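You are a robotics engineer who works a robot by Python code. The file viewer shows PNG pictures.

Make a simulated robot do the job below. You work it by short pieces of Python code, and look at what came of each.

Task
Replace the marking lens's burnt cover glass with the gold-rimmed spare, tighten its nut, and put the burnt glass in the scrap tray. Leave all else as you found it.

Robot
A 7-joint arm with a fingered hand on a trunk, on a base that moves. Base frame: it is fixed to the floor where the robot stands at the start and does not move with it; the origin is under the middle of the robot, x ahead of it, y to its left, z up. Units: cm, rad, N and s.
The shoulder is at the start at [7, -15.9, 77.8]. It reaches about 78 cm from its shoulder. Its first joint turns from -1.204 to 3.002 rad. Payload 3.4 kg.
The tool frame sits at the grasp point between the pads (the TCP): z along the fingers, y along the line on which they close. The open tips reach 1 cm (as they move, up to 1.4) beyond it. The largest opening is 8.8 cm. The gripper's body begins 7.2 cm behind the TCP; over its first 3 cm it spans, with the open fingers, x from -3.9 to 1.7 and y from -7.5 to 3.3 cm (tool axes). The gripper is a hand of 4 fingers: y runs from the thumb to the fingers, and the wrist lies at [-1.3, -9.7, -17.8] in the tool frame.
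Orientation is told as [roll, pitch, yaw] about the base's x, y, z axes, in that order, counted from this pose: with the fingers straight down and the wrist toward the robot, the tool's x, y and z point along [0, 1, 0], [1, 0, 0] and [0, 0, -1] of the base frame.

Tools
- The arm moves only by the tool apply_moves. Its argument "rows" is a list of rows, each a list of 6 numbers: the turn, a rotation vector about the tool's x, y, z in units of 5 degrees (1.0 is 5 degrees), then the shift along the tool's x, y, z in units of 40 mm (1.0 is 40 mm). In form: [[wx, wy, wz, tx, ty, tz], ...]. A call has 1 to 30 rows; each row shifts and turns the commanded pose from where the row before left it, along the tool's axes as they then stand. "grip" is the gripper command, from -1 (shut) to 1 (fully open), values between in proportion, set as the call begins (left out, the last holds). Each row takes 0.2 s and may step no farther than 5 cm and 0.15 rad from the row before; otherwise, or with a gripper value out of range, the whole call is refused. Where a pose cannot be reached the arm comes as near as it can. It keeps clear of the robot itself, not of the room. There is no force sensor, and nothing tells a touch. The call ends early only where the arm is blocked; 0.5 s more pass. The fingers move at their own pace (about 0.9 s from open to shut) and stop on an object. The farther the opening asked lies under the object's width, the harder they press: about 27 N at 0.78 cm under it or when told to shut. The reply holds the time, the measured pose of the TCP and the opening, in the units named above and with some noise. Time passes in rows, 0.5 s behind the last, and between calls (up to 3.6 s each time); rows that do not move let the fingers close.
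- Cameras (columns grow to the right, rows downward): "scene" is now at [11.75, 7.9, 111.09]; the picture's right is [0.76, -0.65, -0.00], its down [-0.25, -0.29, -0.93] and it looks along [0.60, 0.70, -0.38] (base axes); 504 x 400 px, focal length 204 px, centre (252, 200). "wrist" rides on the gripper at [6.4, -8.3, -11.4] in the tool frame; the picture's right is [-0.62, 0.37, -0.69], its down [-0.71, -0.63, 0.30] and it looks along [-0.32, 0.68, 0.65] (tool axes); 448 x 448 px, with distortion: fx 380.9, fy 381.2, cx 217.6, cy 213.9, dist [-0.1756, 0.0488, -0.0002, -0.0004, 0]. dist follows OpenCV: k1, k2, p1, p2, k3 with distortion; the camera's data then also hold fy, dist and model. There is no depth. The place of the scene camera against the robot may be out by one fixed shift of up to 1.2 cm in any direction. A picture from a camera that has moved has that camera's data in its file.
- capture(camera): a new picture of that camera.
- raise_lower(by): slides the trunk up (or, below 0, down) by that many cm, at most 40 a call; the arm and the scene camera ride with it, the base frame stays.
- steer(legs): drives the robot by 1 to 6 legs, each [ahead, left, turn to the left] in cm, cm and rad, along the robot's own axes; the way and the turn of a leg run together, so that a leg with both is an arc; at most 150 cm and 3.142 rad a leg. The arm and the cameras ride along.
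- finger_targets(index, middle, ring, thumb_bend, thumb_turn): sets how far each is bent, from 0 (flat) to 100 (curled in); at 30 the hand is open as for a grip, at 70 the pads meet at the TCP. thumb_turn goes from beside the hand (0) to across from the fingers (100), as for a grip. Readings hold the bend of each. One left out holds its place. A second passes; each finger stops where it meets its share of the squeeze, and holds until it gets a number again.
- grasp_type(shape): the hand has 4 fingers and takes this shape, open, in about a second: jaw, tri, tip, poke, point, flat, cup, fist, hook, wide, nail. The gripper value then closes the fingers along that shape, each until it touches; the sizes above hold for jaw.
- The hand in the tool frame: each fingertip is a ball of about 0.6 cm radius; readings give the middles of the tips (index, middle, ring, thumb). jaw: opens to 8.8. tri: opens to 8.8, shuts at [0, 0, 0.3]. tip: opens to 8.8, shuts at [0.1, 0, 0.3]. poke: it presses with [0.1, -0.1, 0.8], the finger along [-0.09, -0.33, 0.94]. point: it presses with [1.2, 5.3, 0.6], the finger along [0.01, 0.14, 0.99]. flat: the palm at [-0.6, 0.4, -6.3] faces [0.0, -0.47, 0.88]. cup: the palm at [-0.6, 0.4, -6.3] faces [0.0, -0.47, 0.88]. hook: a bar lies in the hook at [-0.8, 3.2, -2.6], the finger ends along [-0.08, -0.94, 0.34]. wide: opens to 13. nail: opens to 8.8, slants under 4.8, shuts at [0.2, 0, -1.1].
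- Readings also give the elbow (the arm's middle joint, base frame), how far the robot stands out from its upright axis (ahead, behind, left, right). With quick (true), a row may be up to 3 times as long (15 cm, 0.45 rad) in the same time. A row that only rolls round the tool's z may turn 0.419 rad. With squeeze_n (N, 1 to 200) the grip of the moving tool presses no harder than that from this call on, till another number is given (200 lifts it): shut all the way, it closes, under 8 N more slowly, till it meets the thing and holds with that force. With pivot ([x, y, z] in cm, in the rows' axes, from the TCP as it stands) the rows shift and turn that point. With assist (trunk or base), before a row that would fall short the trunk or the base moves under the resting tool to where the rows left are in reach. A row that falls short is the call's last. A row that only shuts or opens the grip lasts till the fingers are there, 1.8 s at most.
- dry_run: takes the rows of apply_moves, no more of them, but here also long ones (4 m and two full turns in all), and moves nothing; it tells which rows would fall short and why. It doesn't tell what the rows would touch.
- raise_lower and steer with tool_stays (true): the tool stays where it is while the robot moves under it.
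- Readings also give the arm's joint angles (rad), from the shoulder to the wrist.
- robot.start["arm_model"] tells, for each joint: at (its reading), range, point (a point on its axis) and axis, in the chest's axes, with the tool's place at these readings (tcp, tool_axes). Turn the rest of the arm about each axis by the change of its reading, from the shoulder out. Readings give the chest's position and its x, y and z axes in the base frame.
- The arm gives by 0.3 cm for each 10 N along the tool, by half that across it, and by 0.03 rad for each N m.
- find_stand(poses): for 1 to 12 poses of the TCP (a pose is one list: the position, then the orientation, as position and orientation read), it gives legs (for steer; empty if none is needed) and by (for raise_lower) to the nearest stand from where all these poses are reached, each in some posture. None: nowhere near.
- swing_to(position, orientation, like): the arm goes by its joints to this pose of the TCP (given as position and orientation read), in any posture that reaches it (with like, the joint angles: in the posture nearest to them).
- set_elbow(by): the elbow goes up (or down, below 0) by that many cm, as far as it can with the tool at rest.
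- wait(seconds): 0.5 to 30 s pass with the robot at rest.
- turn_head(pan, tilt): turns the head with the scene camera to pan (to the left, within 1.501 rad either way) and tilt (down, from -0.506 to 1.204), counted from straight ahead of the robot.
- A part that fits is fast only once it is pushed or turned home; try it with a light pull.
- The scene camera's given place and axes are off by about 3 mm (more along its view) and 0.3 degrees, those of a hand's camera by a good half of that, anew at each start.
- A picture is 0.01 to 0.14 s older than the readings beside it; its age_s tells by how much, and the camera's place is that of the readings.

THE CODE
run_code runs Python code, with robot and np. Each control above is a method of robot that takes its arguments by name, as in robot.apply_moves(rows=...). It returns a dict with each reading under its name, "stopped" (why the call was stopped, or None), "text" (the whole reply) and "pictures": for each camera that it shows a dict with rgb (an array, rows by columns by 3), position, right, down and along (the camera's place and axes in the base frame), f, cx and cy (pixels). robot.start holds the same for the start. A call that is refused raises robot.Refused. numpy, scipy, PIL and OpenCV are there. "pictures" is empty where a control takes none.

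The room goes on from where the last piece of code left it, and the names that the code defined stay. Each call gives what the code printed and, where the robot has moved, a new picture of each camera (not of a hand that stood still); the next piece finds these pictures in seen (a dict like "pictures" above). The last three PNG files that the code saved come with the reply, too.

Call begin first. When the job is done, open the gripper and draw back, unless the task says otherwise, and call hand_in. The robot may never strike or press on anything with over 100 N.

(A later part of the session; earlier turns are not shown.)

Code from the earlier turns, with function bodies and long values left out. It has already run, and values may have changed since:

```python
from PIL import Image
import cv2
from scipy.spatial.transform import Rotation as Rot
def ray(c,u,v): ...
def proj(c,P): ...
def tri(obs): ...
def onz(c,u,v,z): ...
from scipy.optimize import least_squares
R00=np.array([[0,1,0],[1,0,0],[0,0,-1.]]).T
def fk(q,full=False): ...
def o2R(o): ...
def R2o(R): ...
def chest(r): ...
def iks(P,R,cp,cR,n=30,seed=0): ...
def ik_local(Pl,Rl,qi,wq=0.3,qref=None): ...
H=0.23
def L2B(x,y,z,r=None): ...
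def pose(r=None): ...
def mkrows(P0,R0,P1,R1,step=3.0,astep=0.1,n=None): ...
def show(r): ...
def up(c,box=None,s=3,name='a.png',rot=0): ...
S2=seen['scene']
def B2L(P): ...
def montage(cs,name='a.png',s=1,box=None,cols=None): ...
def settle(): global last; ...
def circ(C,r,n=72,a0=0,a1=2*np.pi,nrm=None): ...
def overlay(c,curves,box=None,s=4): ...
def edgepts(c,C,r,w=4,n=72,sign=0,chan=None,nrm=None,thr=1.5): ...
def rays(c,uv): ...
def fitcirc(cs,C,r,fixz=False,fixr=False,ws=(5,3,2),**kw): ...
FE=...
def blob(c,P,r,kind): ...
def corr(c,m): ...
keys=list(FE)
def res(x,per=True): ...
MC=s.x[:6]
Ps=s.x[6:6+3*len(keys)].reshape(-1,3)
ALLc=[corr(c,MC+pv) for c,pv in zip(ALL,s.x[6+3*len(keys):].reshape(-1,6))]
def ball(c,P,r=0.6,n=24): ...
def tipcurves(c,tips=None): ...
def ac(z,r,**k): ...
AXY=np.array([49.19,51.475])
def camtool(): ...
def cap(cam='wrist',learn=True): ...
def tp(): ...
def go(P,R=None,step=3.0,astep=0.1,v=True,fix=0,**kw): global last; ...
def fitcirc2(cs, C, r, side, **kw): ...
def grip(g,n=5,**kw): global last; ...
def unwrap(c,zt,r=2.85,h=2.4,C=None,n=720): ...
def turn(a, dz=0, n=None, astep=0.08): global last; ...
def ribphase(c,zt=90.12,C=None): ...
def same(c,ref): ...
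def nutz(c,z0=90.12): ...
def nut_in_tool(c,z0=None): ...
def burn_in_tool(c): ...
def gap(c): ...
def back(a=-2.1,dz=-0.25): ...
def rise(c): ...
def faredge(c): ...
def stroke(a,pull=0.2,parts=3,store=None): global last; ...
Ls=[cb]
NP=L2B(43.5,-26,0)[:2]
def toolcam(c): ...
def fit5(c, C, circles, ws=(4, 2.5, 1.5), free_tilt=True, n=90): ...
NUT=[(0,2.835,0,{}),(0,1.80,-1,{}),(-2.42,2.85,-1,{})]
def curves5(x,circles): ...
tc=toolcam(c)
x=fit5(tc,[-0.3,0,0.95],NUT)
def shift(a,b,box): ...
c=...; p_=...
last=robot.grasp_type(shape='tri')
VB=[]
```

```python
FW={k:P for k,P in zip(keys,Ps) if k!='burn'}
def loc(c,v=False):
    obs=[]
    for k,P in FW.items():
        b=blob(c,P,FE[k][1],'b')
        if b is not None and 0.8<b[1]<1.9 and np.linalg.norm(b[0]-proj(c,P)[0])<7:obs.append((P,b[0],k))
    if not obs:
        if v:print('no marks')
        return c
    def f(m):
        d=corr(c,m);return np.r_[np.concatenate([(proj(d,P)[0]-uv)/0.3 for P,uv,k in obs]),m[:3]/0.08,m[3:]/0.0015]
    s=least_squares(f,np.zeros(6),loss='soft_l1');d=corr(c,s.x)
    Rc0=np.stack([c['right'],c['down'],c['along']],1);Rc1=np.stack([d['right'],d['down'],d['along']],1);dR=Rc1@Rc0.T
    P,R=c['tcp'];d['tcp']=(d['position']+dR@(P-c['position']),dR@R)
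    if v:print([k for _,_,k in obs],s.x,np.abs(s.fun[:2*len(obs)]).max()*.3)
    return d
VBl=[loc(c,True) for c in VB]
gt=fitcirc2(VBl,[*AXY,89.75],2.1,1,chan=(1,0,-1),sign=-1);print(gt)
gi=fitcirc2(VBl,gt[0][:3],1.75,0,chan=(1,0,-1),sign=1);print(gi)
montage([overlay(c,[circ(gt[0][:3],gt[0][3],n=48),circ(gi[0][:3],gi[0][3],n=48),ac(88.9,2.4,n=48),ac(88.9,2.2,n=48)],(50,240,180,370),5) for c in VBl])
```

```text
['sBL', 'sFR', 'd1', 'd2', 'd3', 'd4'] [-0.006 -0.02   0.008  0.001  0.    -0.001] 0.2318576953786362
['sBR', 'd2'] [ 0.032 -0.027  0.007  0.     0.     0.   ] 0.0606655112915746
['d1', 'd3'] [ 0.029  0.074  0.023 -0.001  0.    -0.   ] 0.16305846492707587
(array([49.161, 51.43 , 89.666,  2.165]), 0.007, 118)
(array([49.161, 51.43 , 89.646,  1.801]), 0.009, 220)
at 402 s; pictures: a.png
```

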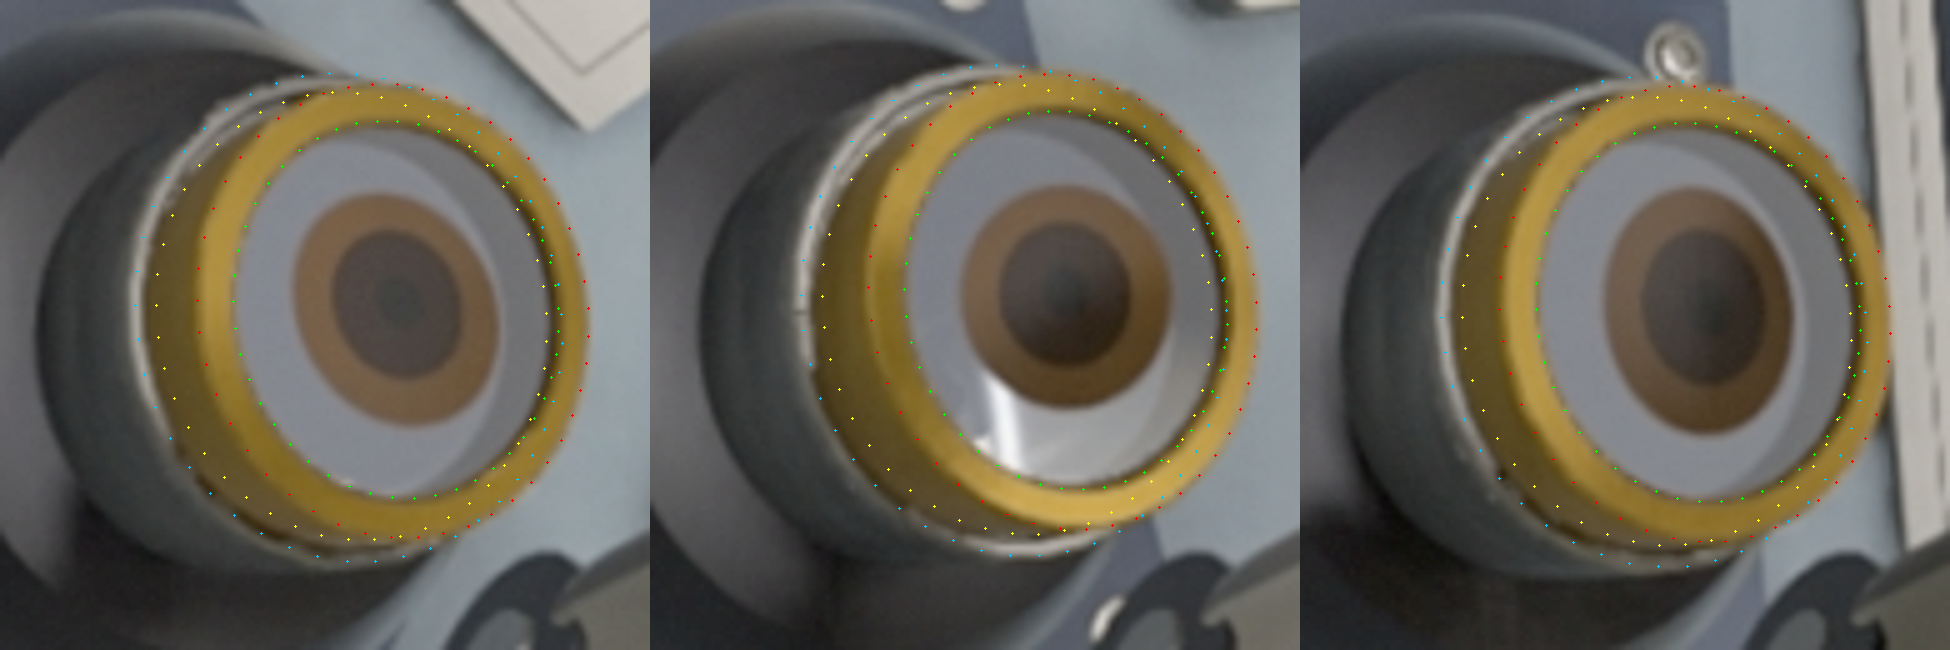

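```python
print(tri([(ALLc[3],222,75),(Ls[-1],203,20),(corr(S2,np.zeros(6)),132,279)]))
print(tri([(ALLc[3],192,137),(Ls[-1],187,88),(ALLc[2],103,66),(VBl[2],123,41)]))
for uv in [(222,75),(192,137),(85,66),(148,-3)]:print(onz(ALLc[3],*uv,83.2))
for uv in [(132,279),(184,273),(179,322),(114,332)]:print(onz(S2,*uv,83.2))
RXY=np.array([49.165,51.44])
last=robot.apply_moves(rows=[[0]*6]*3,grip=0.45)
go([*RXY,92],[0,0,H+0.3])
def rel(dP,n=None,step=0.5):
    # shift in base axes, relative to the commanded pose
    global last
    P,R=pose();n=n or max(1,int(np.ceil(np.linalg.norm(dP)/step)))
    t=R.T@np.array(dP,float)/n/4
    last=robot.apply_moves(rows=[[0,0,0,*map(float,t)]]*n)
    if last['stopped']:print('STOPPED',last['stopped'])
    settle()
def servo(P,tol=0.04,it=3):
    for i in range(it):
        c=loc(cap());e=np.array(P)-c['tcp'][0]
        if np.linalg.norm(e)<tol:break
        rel(e)
    c=loc(cap(),True);print('servo',c['tcp'][0],R2o(c['tcp'][1]));return c
c=servo([*RXY,89.65])
print(last['opening'],last['fingertips'])
Image.fromarray(overlay(c,[circ(gt[0][:3],gt[0][3]),tipcurves(c)],(60,160,320,420),4)).save('a.png')
```

```text
(array([44.293, 85.701, 84.17 ]), [0.16, 0.14, 0.26])
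(array([47.103, 73.652, 84.306]), [0.25, 0.17, 0.09, 0.17])
[44.16  87.289 83.2  ]
[47.252 74.644 83.2  ]
[35.956 68.804 83.2  ]
[31.593 84.251 83.2  ]
[45.184 86.608 83.2  ]
[48.038 73.573 83.2  ]
[35.719 70.253 83.2  ]
[32.694 83.276 83.2  ]
at [49.308 51.343 92.097] [ 0.007 -0.005  0.531] err [ 0.143 -0.097  0.097] open 6.36 q [2.37, 0.965, 1.009, 2.105, -1.613, -0.997, 0.855]
['sBL', 'd1', 'd2', 'd3', 'd4'] [ 0.031 -0.046 -0.101  0.     0.    -0.001] 0.40278690871247136
servo [49.153 51.452 89.629] [ 0.005 -0.005  0.533]
6.36 [[0.65, 3.72, 0.3], [-0.67, 3.8, 0.28], [-2.17, -0.53, -4.74], [-0.1, -3.92, 0.32]]
at 408 s; pictures: scene, wrist, a.png
```

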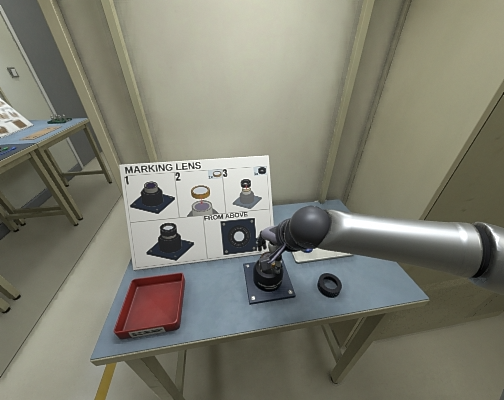

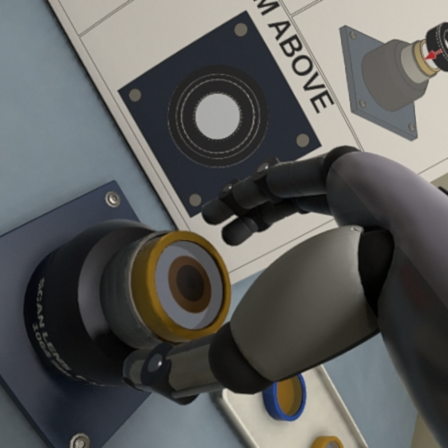

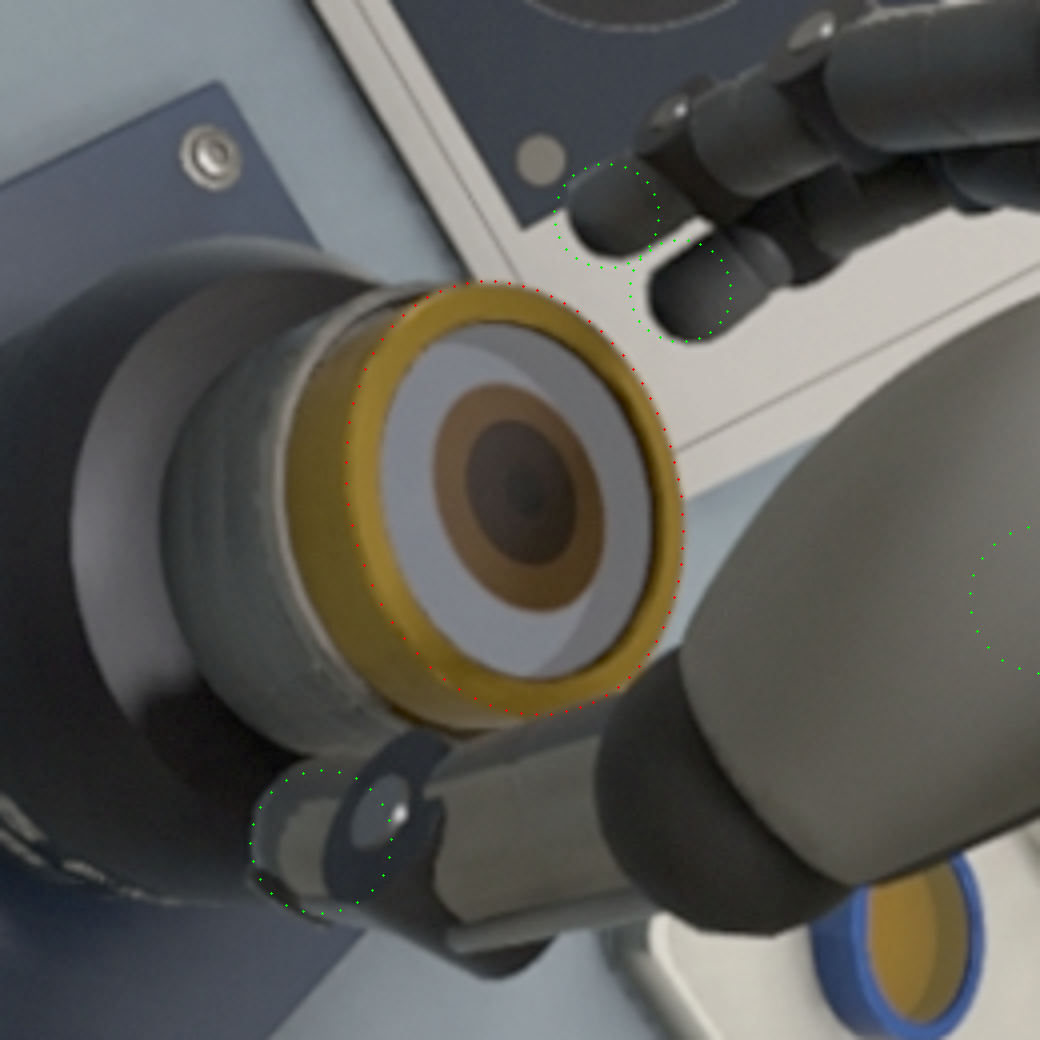

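```python
cR0=c
grip(-1,n=10,squeeze_n=8)
c=loc(cap());cR1=c
Image.fromarray(overlay(c,[circ(gt[0][:3],gt[0][3]),tipcurves(c)],(60,160,320,420),4)).save('a.png')
```

```text
grip 3.66 [53.0, 53.0, 100.0, 53.0, 100.0] [[0.77, 2.46, 0.43], [-0.62, 2.33, 0.38], [-2.09, -0.4, -5.52], [0.1, -2.65, 0.31]] at [49.233 51.465 89.52 ] [ 0.006 -0.004  0.532]
at 412 s; pictures: scene, wrist, a.png
```

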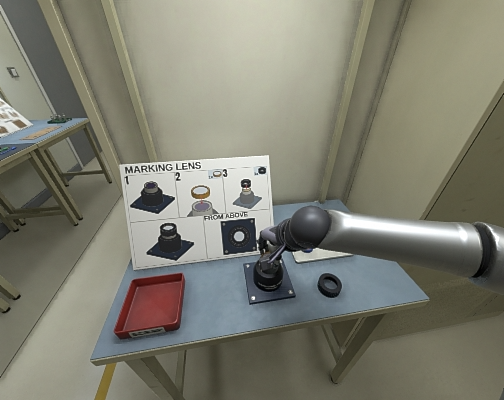

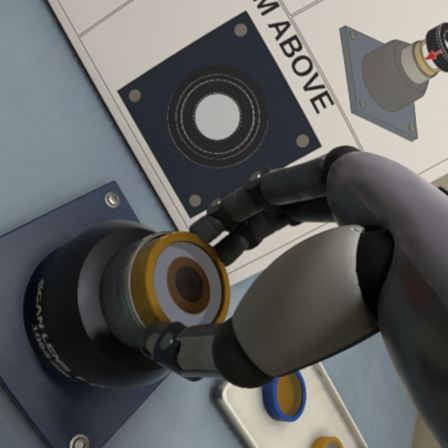

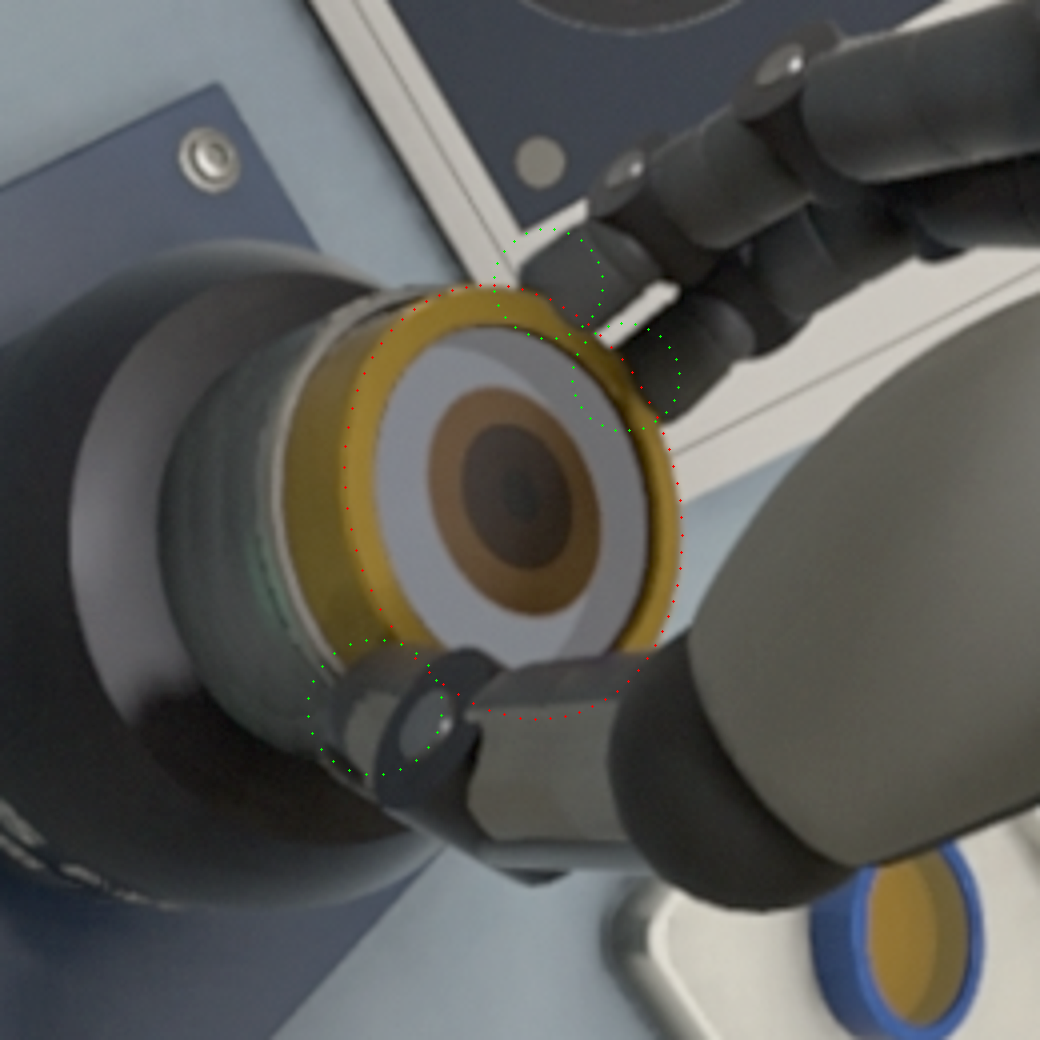

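```python
Ls=[c]
for dz in [0.3,0.5,1.0]:
    rel([0,0,dz],n=3);c=cap();Ls.append(c);print(c['tcp'][0],last['opening'],last['fingertips'])
montage(Ls,s=2,box=(40,190,260,410),cols=4)
```

```text
[49.23  51.463 90.06 ] 3.64 [[0.69, 2.42, 0.29], [-0.62, 2.33, 0.38], [-2.09, -0.4, -5.52], [-0.08, -2.69, 0.3]]
[49.174 51.461 90.333] 3.64 [[0.69, 2.42, 0.29], [-0.62, 2.33, 0.38], [-2.09, -0.4, -5.52], [-0.08, -2.69, 0.3]]
[49.303 51.453 91.314] 3.64 [[0.69, 2.42, 0.29], [-0.62, 2.33, 0.38], [-2.09, -0.4, -5.52], [-0.08, -2.69, 0.3]]
at 416 s; pictures: scene, wrist, a.png
```

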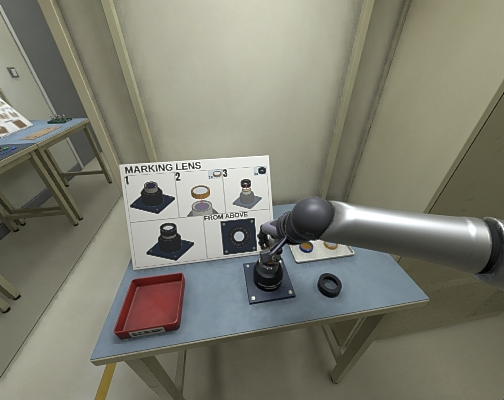

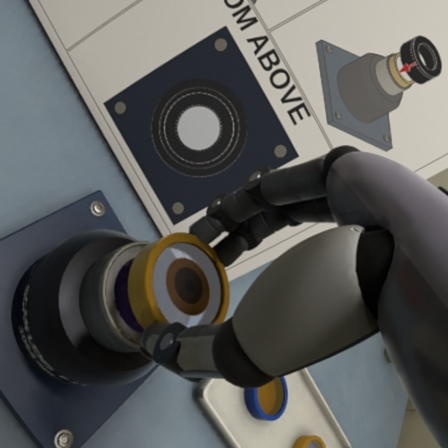

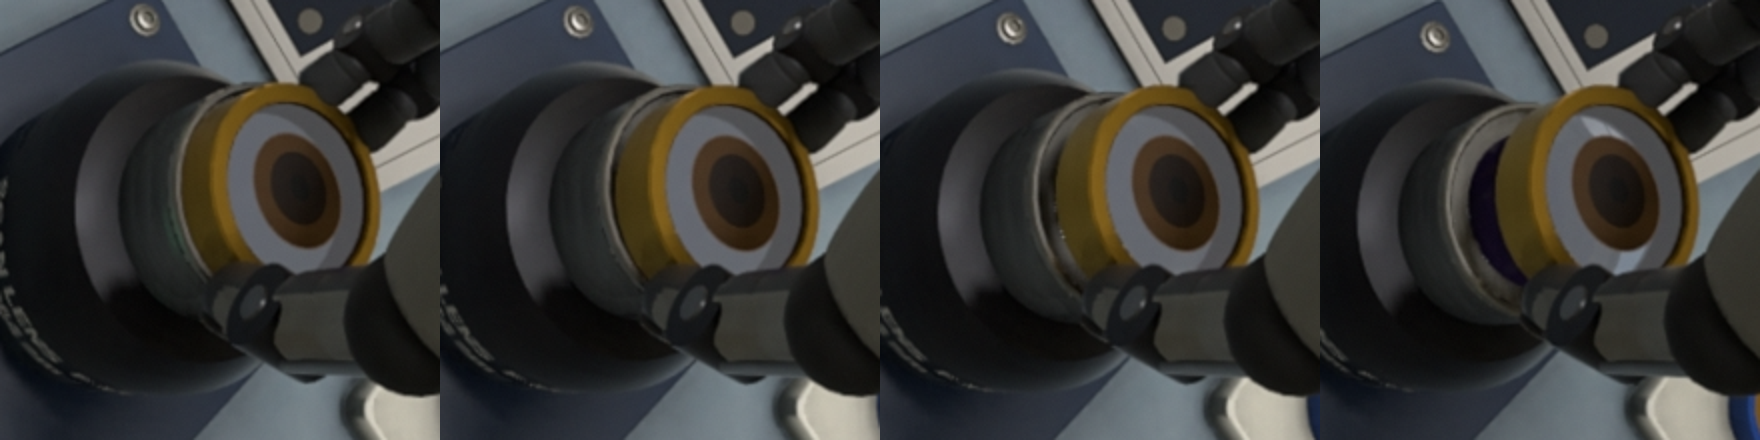

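```python
rel([0,0,4],n=4)
SP=np.array([40.0,78.3])
P0,R0=tp();print(robot.dry_run(rows=mkrows(P0,R0,np.array([*SP,95]),o2R([0,0,H+0.6]),n=8)+[[0,0,0,0,0,3.4]])['text'])
go([*SP,95],[0,0,H+0.6],step=2)
VS=[cap()]
go([*SP,88],[0,0,H+0.6],step=2);VS.append(cap())
montage(VS,s=2)
```

```text
every row is in reach
fingertips at the last pose, as now bent (base frame): [[41.1, 80.6, 81.0], [42.1, 79.6, 80.9], [41.3, 76.6, 86.8], [38.2, 76.3, 81.0]]
at [39.931 78.386 94.925] [-0.003  0.007  0.832] err [-0.069  0.086 -0.075] open 3.64 q [2.255, 0.112, 1.286, 1.646, -1.426, -0.953, 0.979]
at [40.036 78.345 88.002] [ 0.002 -0.     0.831] err [0.036 0.045 0.002] open 3.62 q [2.192, 0.086, 1.166, 1.74, -1.606, -0.817, 1.159]
at 425 s; pictures: scene, wrist, a.png
```

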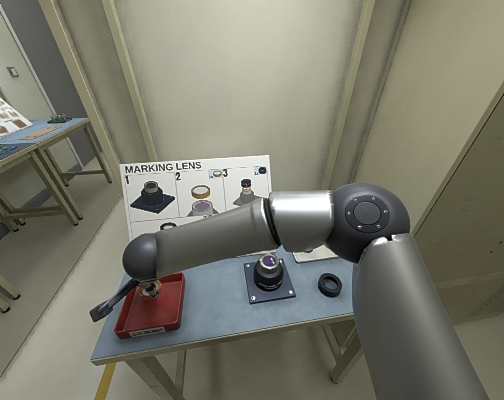

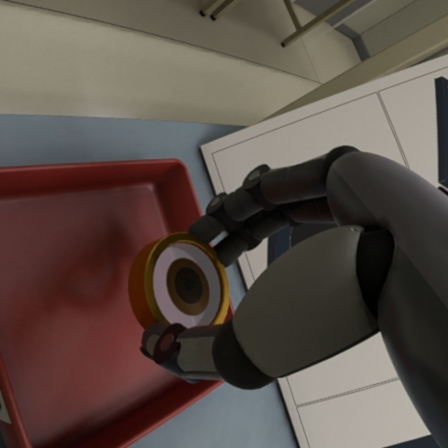

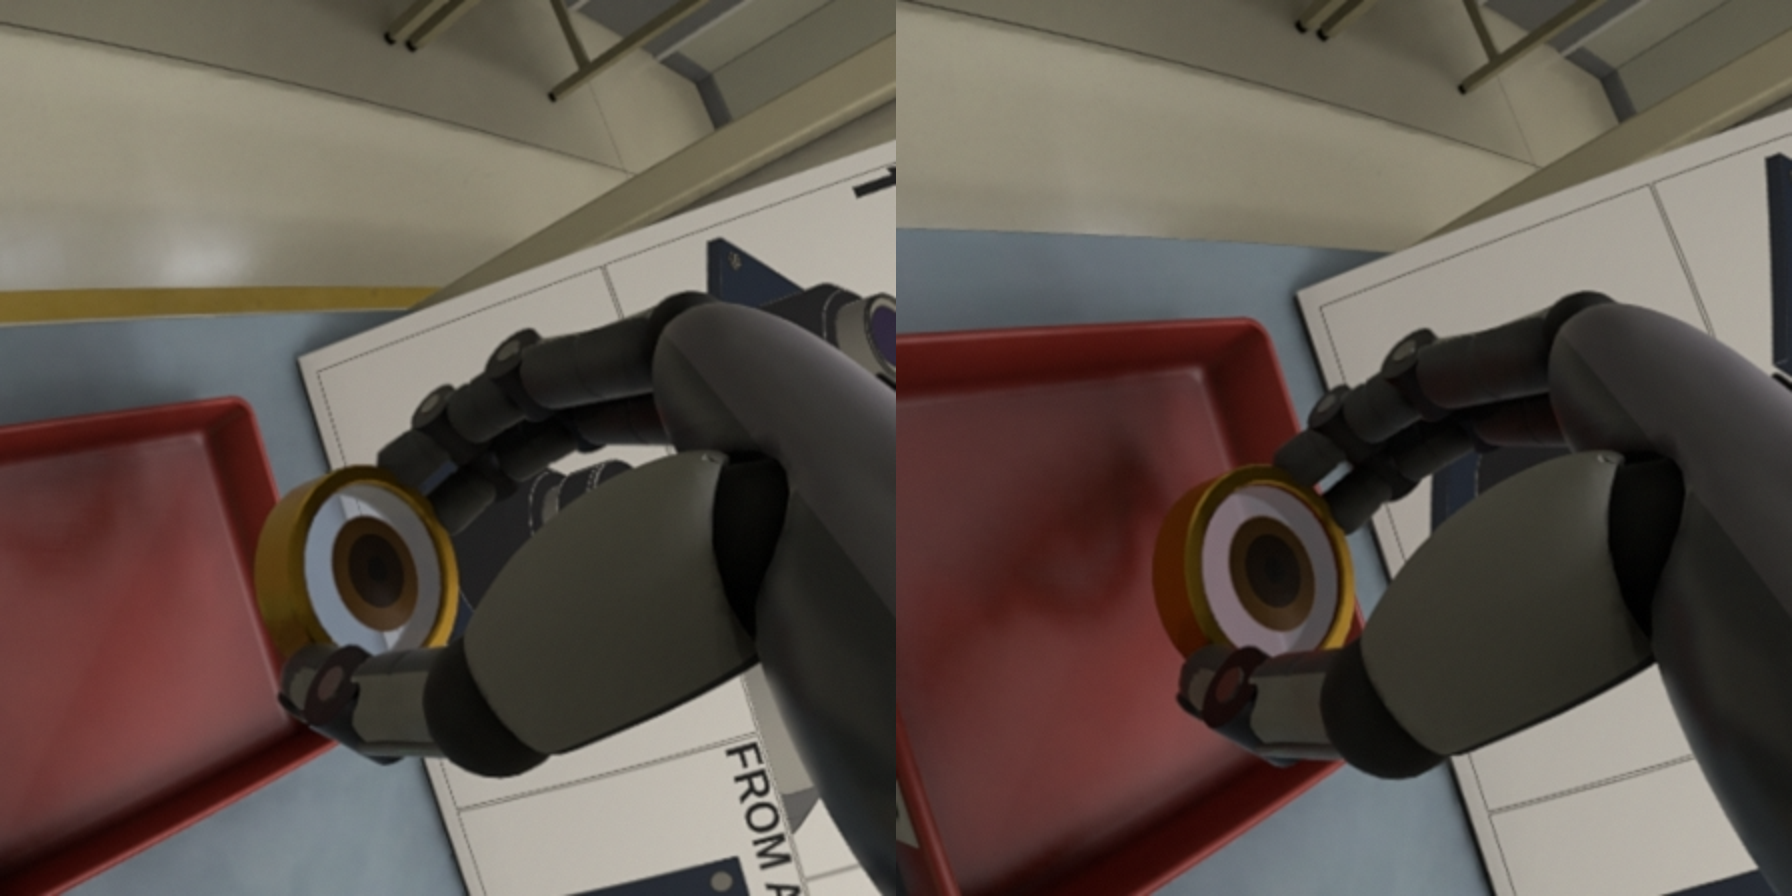

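```python
print('floor corner',tri([(VS[0],102,215),(VS[1],153,183.5)]),'rim',tri([(VS[0],121,199),(VS[1],180,160)]))
RING=[(0,2.16,1,{}),(0,1.80,0,{}),(-1.2,2.16,-1,{})]
tc=toolcam(VS[0]);x=fit5(tc,[-0.1,0,0.05],RING);print(x)
Image.fromarray(overlay(tc,curves5(x[0],RING),(110,210,250,350),6)).save('a.png')
go([*SP,82.4],[0,0,H+0.6],step=1)
p_=cap();zs=[]
for i in range(8):
    rel([0,0,-0.15],n=2);c=cap();s_=shift(p_,c,(120,20,330,130));print(c['tcp'][0],last['position'],s_);p_=c
    zs.append(np.linalg.norm(s_) if s_ is not None else 9)
    if len(zs)>1 and max(zs[-2:])<0.9:break
```

```text
floor corner (array([43.592, 85.705, 81.561]), [0.03, 0.03]) rim (array([43.591, 86.057, 84.373]), [0.01, 0.01])
(array([-0.223,  0.02 ,  0.11 ,  0.008, -0.013]), 0.01, 114)
at [40.138 78.32  82.316] [0.002 0.001 0.832] err [ 0.138  0.02  -0.084] open 3.62 q [2.122, 0.033, 1.07, 1.758, -1.768, -0.738, 1.307]
[40.162 78.349 82.235] [40.14, 78.31, 82.36] [ 0.17 -0.99]
[40.082 78.299 82.134] [40.04, 78.29, 82.14] [ 1.27 -0.01]
[39.912 78.402 81.971] [40.05, 78.31, 82.12] [ 1.55 -0.94]
[40.077 78.286 81.864] [40.25, 78.32, 81.78] [ 0.57 -1.28]
[39.987 78.384 81.731] [39.98, 78.28, 81.73] [1.06 0.33]
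[39.975 78.344 81.765] [39.98, 78.26, 81.68] [ 0.05 -0.22]
[40.03  78.405 81.615] [39.96, 78.29, 81.62] [ 0.01 -0.1 ]
at 435 s; pictures: scene, wrist, a.png
```

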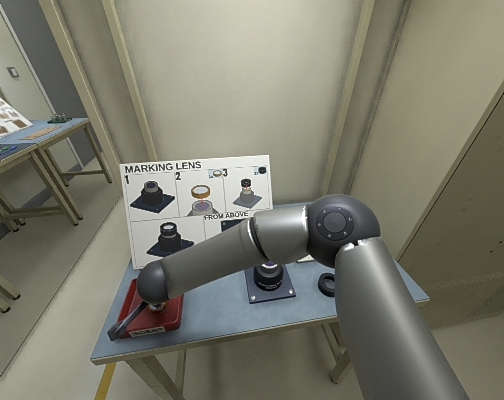

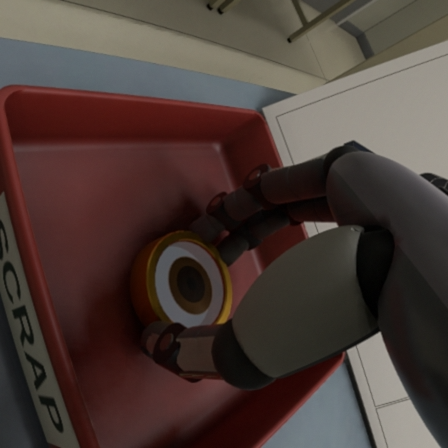

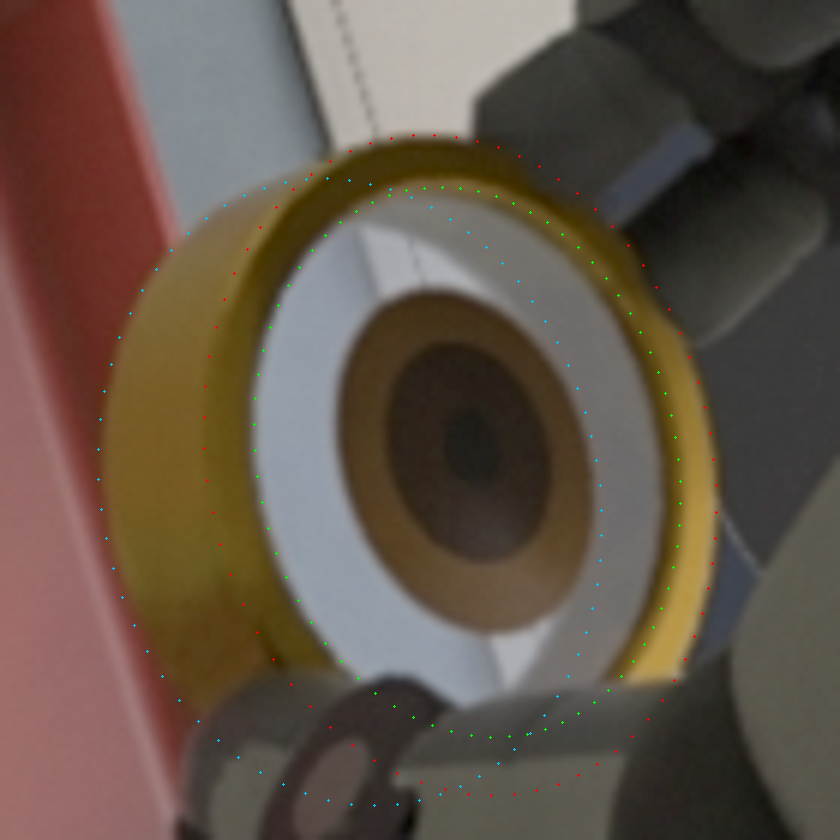

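```python
rel([0,0,0.3],n=2)
grip(0.3,n=6)
rel([0,0,8],n=6)
c=cap();up(c,s=2)
```

```text
grip 5.68 [44.0, 44.0, 95.0, 44.0, 99.0] [[0.76, 3.41, 0.29], [-0.77, 3.5, 0.3], [-2.02, -0.58, -4.72], [0.01, -3.48, 0.16]] at [39.992 78.254 81.675] [ 0.003 -0.     0.829]
at 442 s; pictures: scene, wrist, a.png
```

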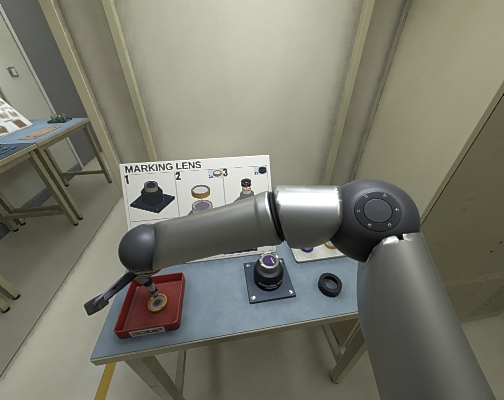

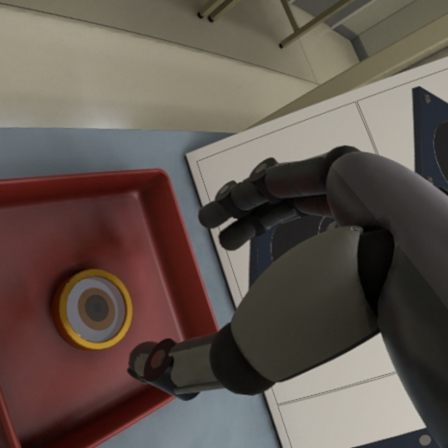

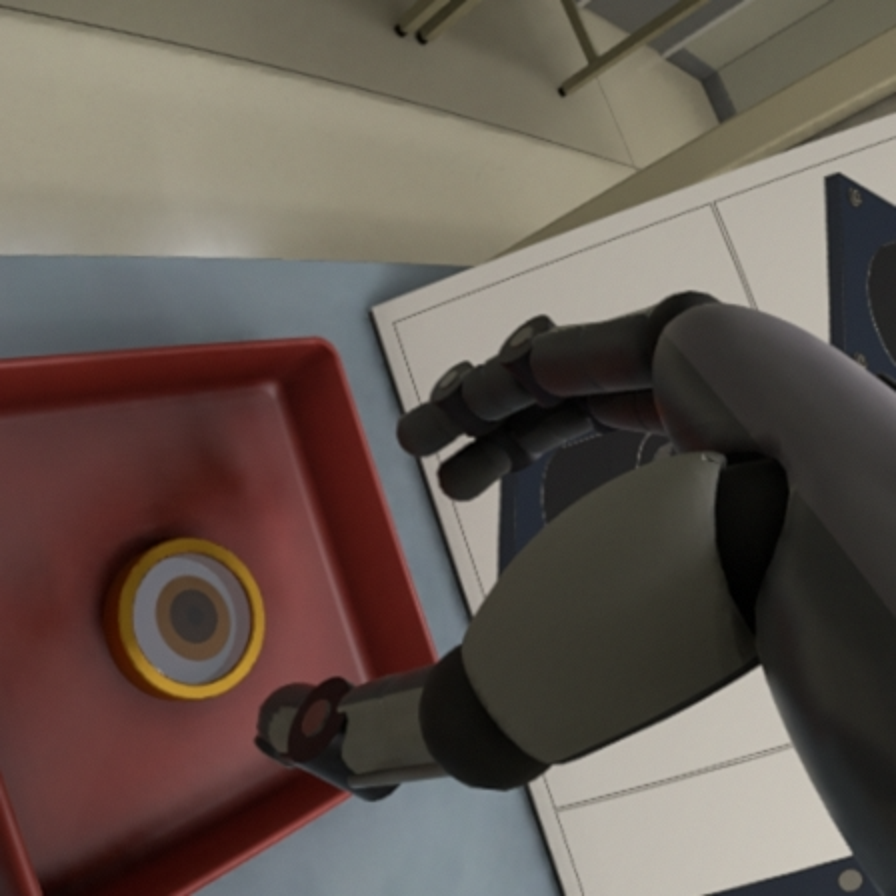

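```python
go([*SP,97],[0,0,H+0.6])
last=robot.apply_moves(rows=[[0]*6]*2,grip=0.9)
go([*AXY,97],[0,0,H+0.3])
VE=[]
for a in [0.8,0.1,-0.7]:
    go([*AXY,93],[0,0,H+a]);VE.append(loc(cap(),True))
montage([overlay(c,[ac(88.72,2.42,n=36),ac(88.72,2.25,n=36)],(50,240,180,370),5) for c in VE])
```

```text
at [39.861 78.457 96.901] [ 0.002 -0.     0.832] err [-0.139  0.157 -0.099] open 5.68 q [2.293, 0.117, 1.299, 1.621, -1.367, -0.965, 0.941]
at [48.996 51.157 97.251] [-0.009 -0.001  0.525] err [-0.194 -0.318  0.251] open 8.03 q [2.466, 0.932, 1.063, 2.028, -1.459, -1.094, 0.771]
at [49.354 51.642 92.985] [ 0.004 -0.003  1.029] err [ 0.164  0.167 -0.015] open 8.03 q [2.248, 1.016, 1.131, 1.951, -1.241, -0.941, 0.073]
['d1', 'd3', 'd4'] [-0.012 -0.098  0.039  0.001 -0.    -0.   ] 0.24581881326398047
at [49.282 51.526 93.039] [0.005 0.002 0.331] err [0.092 0.051 0.039] open 8.03 q [2.424, 0.888, 0.997, 2.103, -1.639, -1.093, 1.105]
['sBL', 'd1', 'd2', 'd3', 'd4'] [ 0.001 -0.099 -0.055  0.001  0.    -0.   ] 0.18761703932398177
at [49.056 51.526 93.03 ] [ 0.001 -0.005 -0.472] err [-0.134  0.051  0.03 ] open 8.03 q [2.442, 0.576, 0.97, 1.995, -1.562, -1.478, 1.927]
['d1', 'd2'] [ 0.034 -0.016  0.006 -0.    -0.     0.001] 0.24205294752259476
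at 456 s; pictures: scene, wrist, a.png
```

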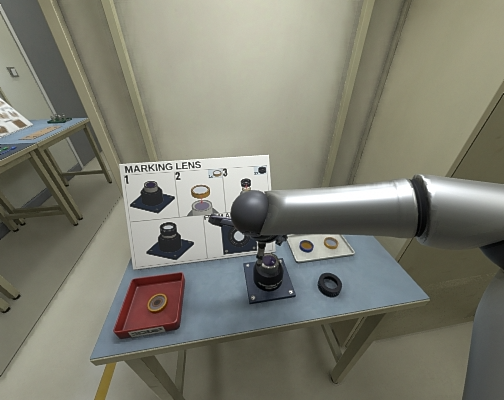

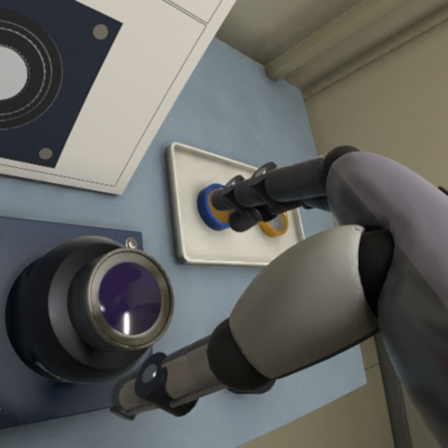

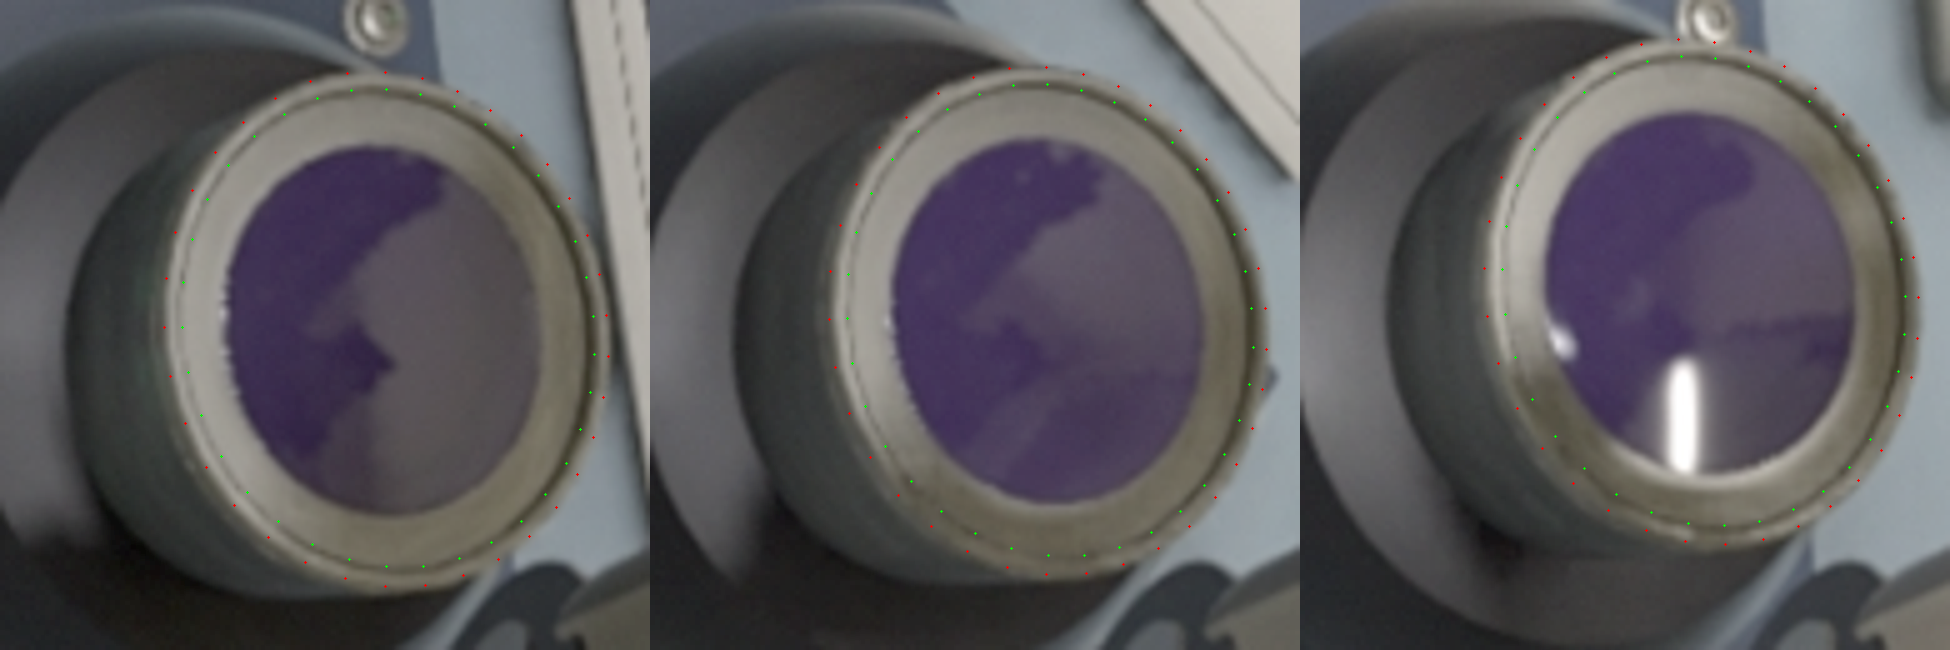

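```python
so=fitcirc2(VE,[*AXY,88.7],2.42,0,ws=(2,1.5,1.2),sign=0);print(so)
sp=fitcirc2(VE,[*AXY,88.6],1.72,0,chan=(0,1,-1),sign=1);print(sp)
go([*AXY,97],[0,0,H])
GXY=np.array([63.79,31.16])
go([*GXY,97],[0,0,H])
last=robot.apply_moves(rows=[[0]*6]*3,grip=0.4)
go([*GXY,84],[0,0,H])
c=cap();tc=toolcam(c)
RINGc=[(0,2.16,1,dict(chan=(1,0,-1),sign=-1)),(0,1.80,0,dict(chan=(1,0,-1),sign=1)),(-1.2,2.14,-1,dict(chan=(1,0,-1),sign=-1))]
x=fit5(tc,[0,0,-2.3],RINGc,free_tilt=False,ws=(6,4,2.5,1.5));print(x,last['opening'])
Image.fromarray(overlay(tc,curves5(x[0],RING)+[tipcurves(tc)],(60,170,290,420),4)).save('a.png')
```

```text
(array([49.176, 51.462, 88.74 ,  2.407]), 0.016, 161)
(array([49.195, 51.452, 88.52 ,  1.75 ]), 0.01, 220)
at [49.318 51.373 96.943] [-0.002 -0.     0.232] err [ 0.128 -0.102 -0.057] open 8.03 q [2.482, 0.848, 1.051, 2.044, -1.557, -1.208, 1.141]
at [63.754 31.332 96.866] [0.003 0.002 0.226] err [-0.036  0.172 -0.134] open 8.03 q [2.351, 1.073, 0.976, 1.426, -1.428, -1.112, 0.3]
at [63.73  30.921 84.14 ] [0.    0.003 0.234] err [-0.06  -0.239  0.14 ] open 6.36 q [2.166, 1.161, 0.871, 1.56, -1.583, -0.826, 0.405]
(array([ 0.071,  0.226, -2.342, -0.   , -0.   ]), 0.014, 153) 6.36
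at 465 s; pictures: scene, wrist, a.png
```

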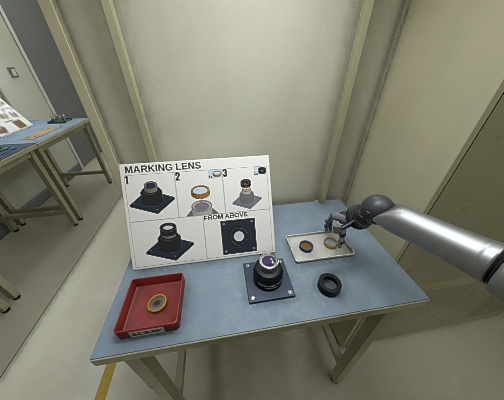

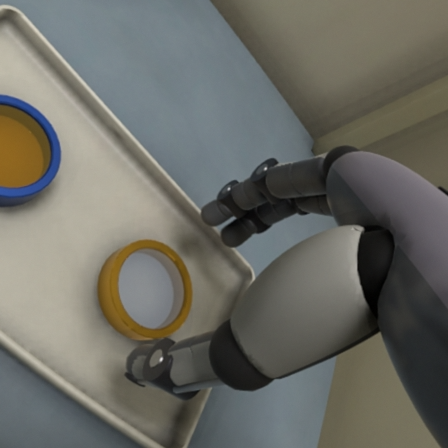

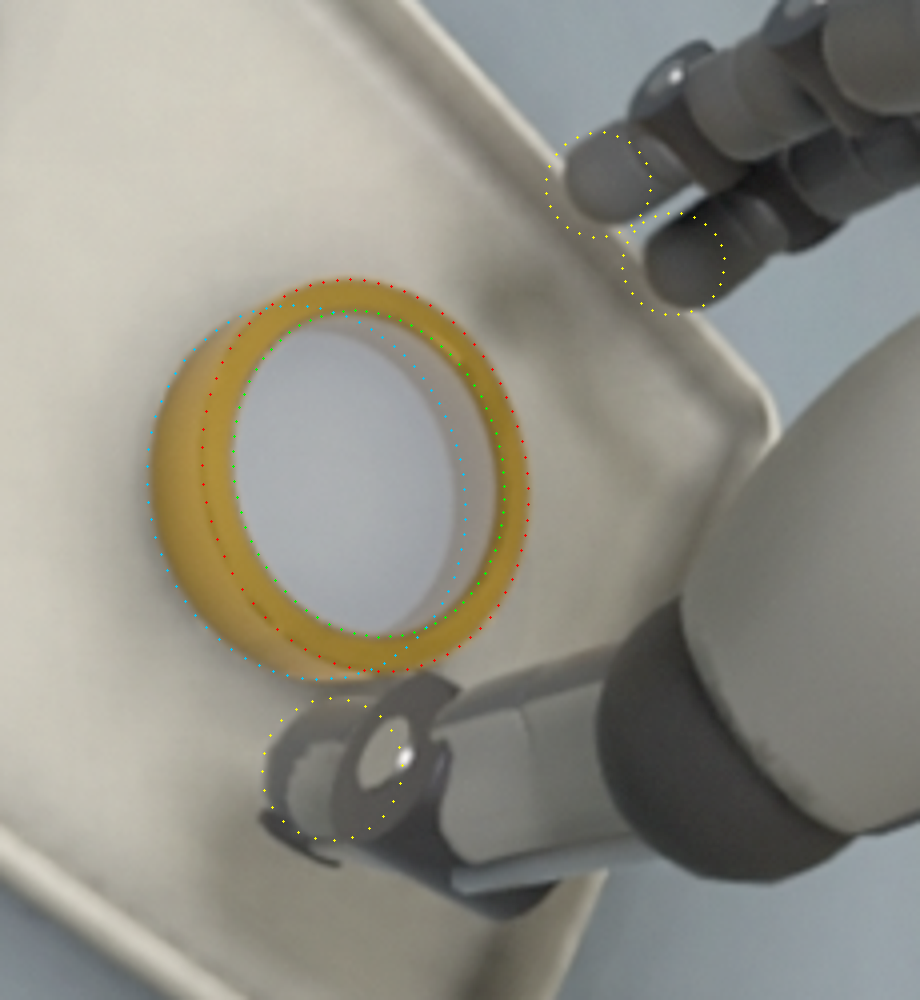

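```python
def lv2b(v):
    # level tool frame -> base shift
    P,R=pose();return R@R00.T@np.array(v,float)
def ring_lv(C,tilt=False,c=None):
    c=c or cap();tc=toolcam(c);x=fit5(tc,C,RINGc,free_tilt=tilt,ws=(6,4,2.5,1.5));return x,tc
last=robot.apply_moves(rows=[[0]*6]*3,grip=0.3)
aim=np.array([-0.08,0.02,0.05])
e=x[0][:3]-aim
rel(lv2b([e[0],e[1],e[2]+0.8]))
x,tc=ring_lv(aim-[0,0,0.8]);print(x)
for i in range(3):
    e=x[0][:3]-aim
    if np.linalg.norm(e)<0.06:break
    rel(lv2b(e),step=0.3);x,tc=ring_lv(aim);print(x)
print(tp()[0],last['opening'],last['fingertips'])
Image.fromarray(overlay(tc,curves5(x[0],RING)+[tipcurves(tc)],(60,170,290,420),4)).save('a.png')
```

```text
(array([-0.097, -0.114, -0.695, -0.   , -0.   ]), 0.013, 135)
(array([-0.111,  0.069,  0.063, -0.   , -0.   ]), 0.016, 137)
[63.801 31.037 81.722] 5.91 [[0.72, 3.49, 0.38], [-0.62, 3.42, 0.29], [-2.11, -0.7, -4.59], [0.01, -3.47, 0.22]]
at 470 s; pictures: scene, wrist, a.png
```

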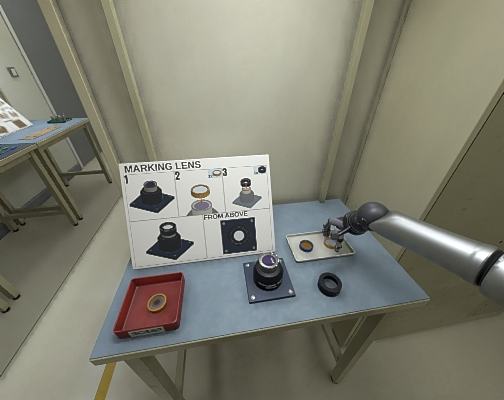

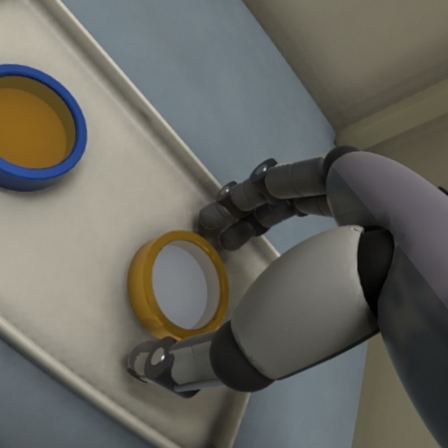

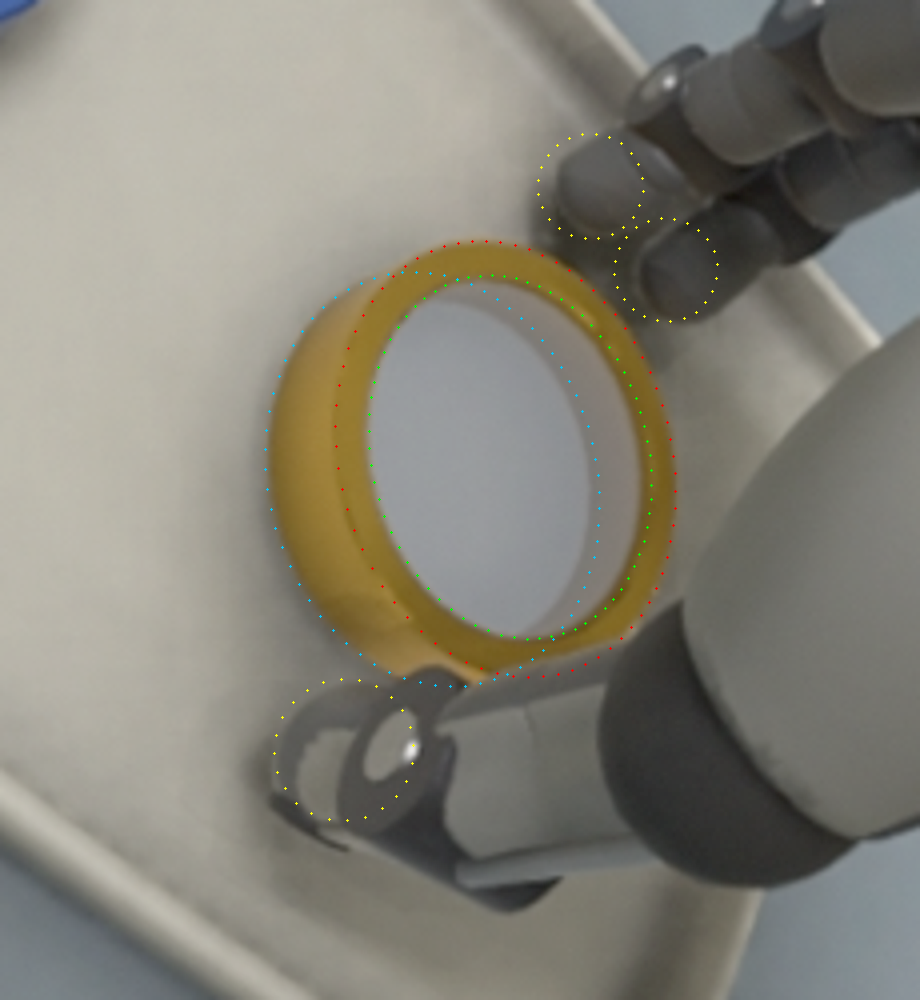

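```python
grip(-1,n=10,squeeze_n=8)
x,tc=ring_lv(aim,tilt=True);print(x)
rel([0,0,0.6],n=3);x,tc=ring_lv(aim,tilt=True);print(x,last['opening'])
rel([0,0,2.5],n=4);x,tc=ring_lv(aim,tilt=True);print(x,last['opening'],last['fingertips'])
Image.fromarray(overlay(tc,curves5(x[0],RING)+[tipcurves(tc)],(60,170,290,420),4)).save('a.png')
```

```text
grip 3.61 [55.0, 55.0, 100.0, 52.0, 100.0] [[0.69, 2.28, 0.24], [-0.69, 2.11, 0.39], [-2.16, -0.4, -5.57], [0.08, -2.83, 0.25]] at [63.803 31.036 81.713] [0.002 0.004 0.233]
(array([-0.21 ,  0.075, -0.055, -0.005, -0.017]), 0.009, 111)
(array([-0.272,  0.11 ,  0.028,  0.009, -0.008]), 0.006, 106) 3.61
(array([-0.234,  0.096, -0.017,  0.004, -0.009]), 0.007, 105) 3.61 [[0.69, 2.28, 0.24], [-0.69, 2.11, 0.39], [-2.16, -0.4, -5.57], [0.08, -2.83, 0.25]]
at 477 s; pictures: scene, wrist, a.png
```

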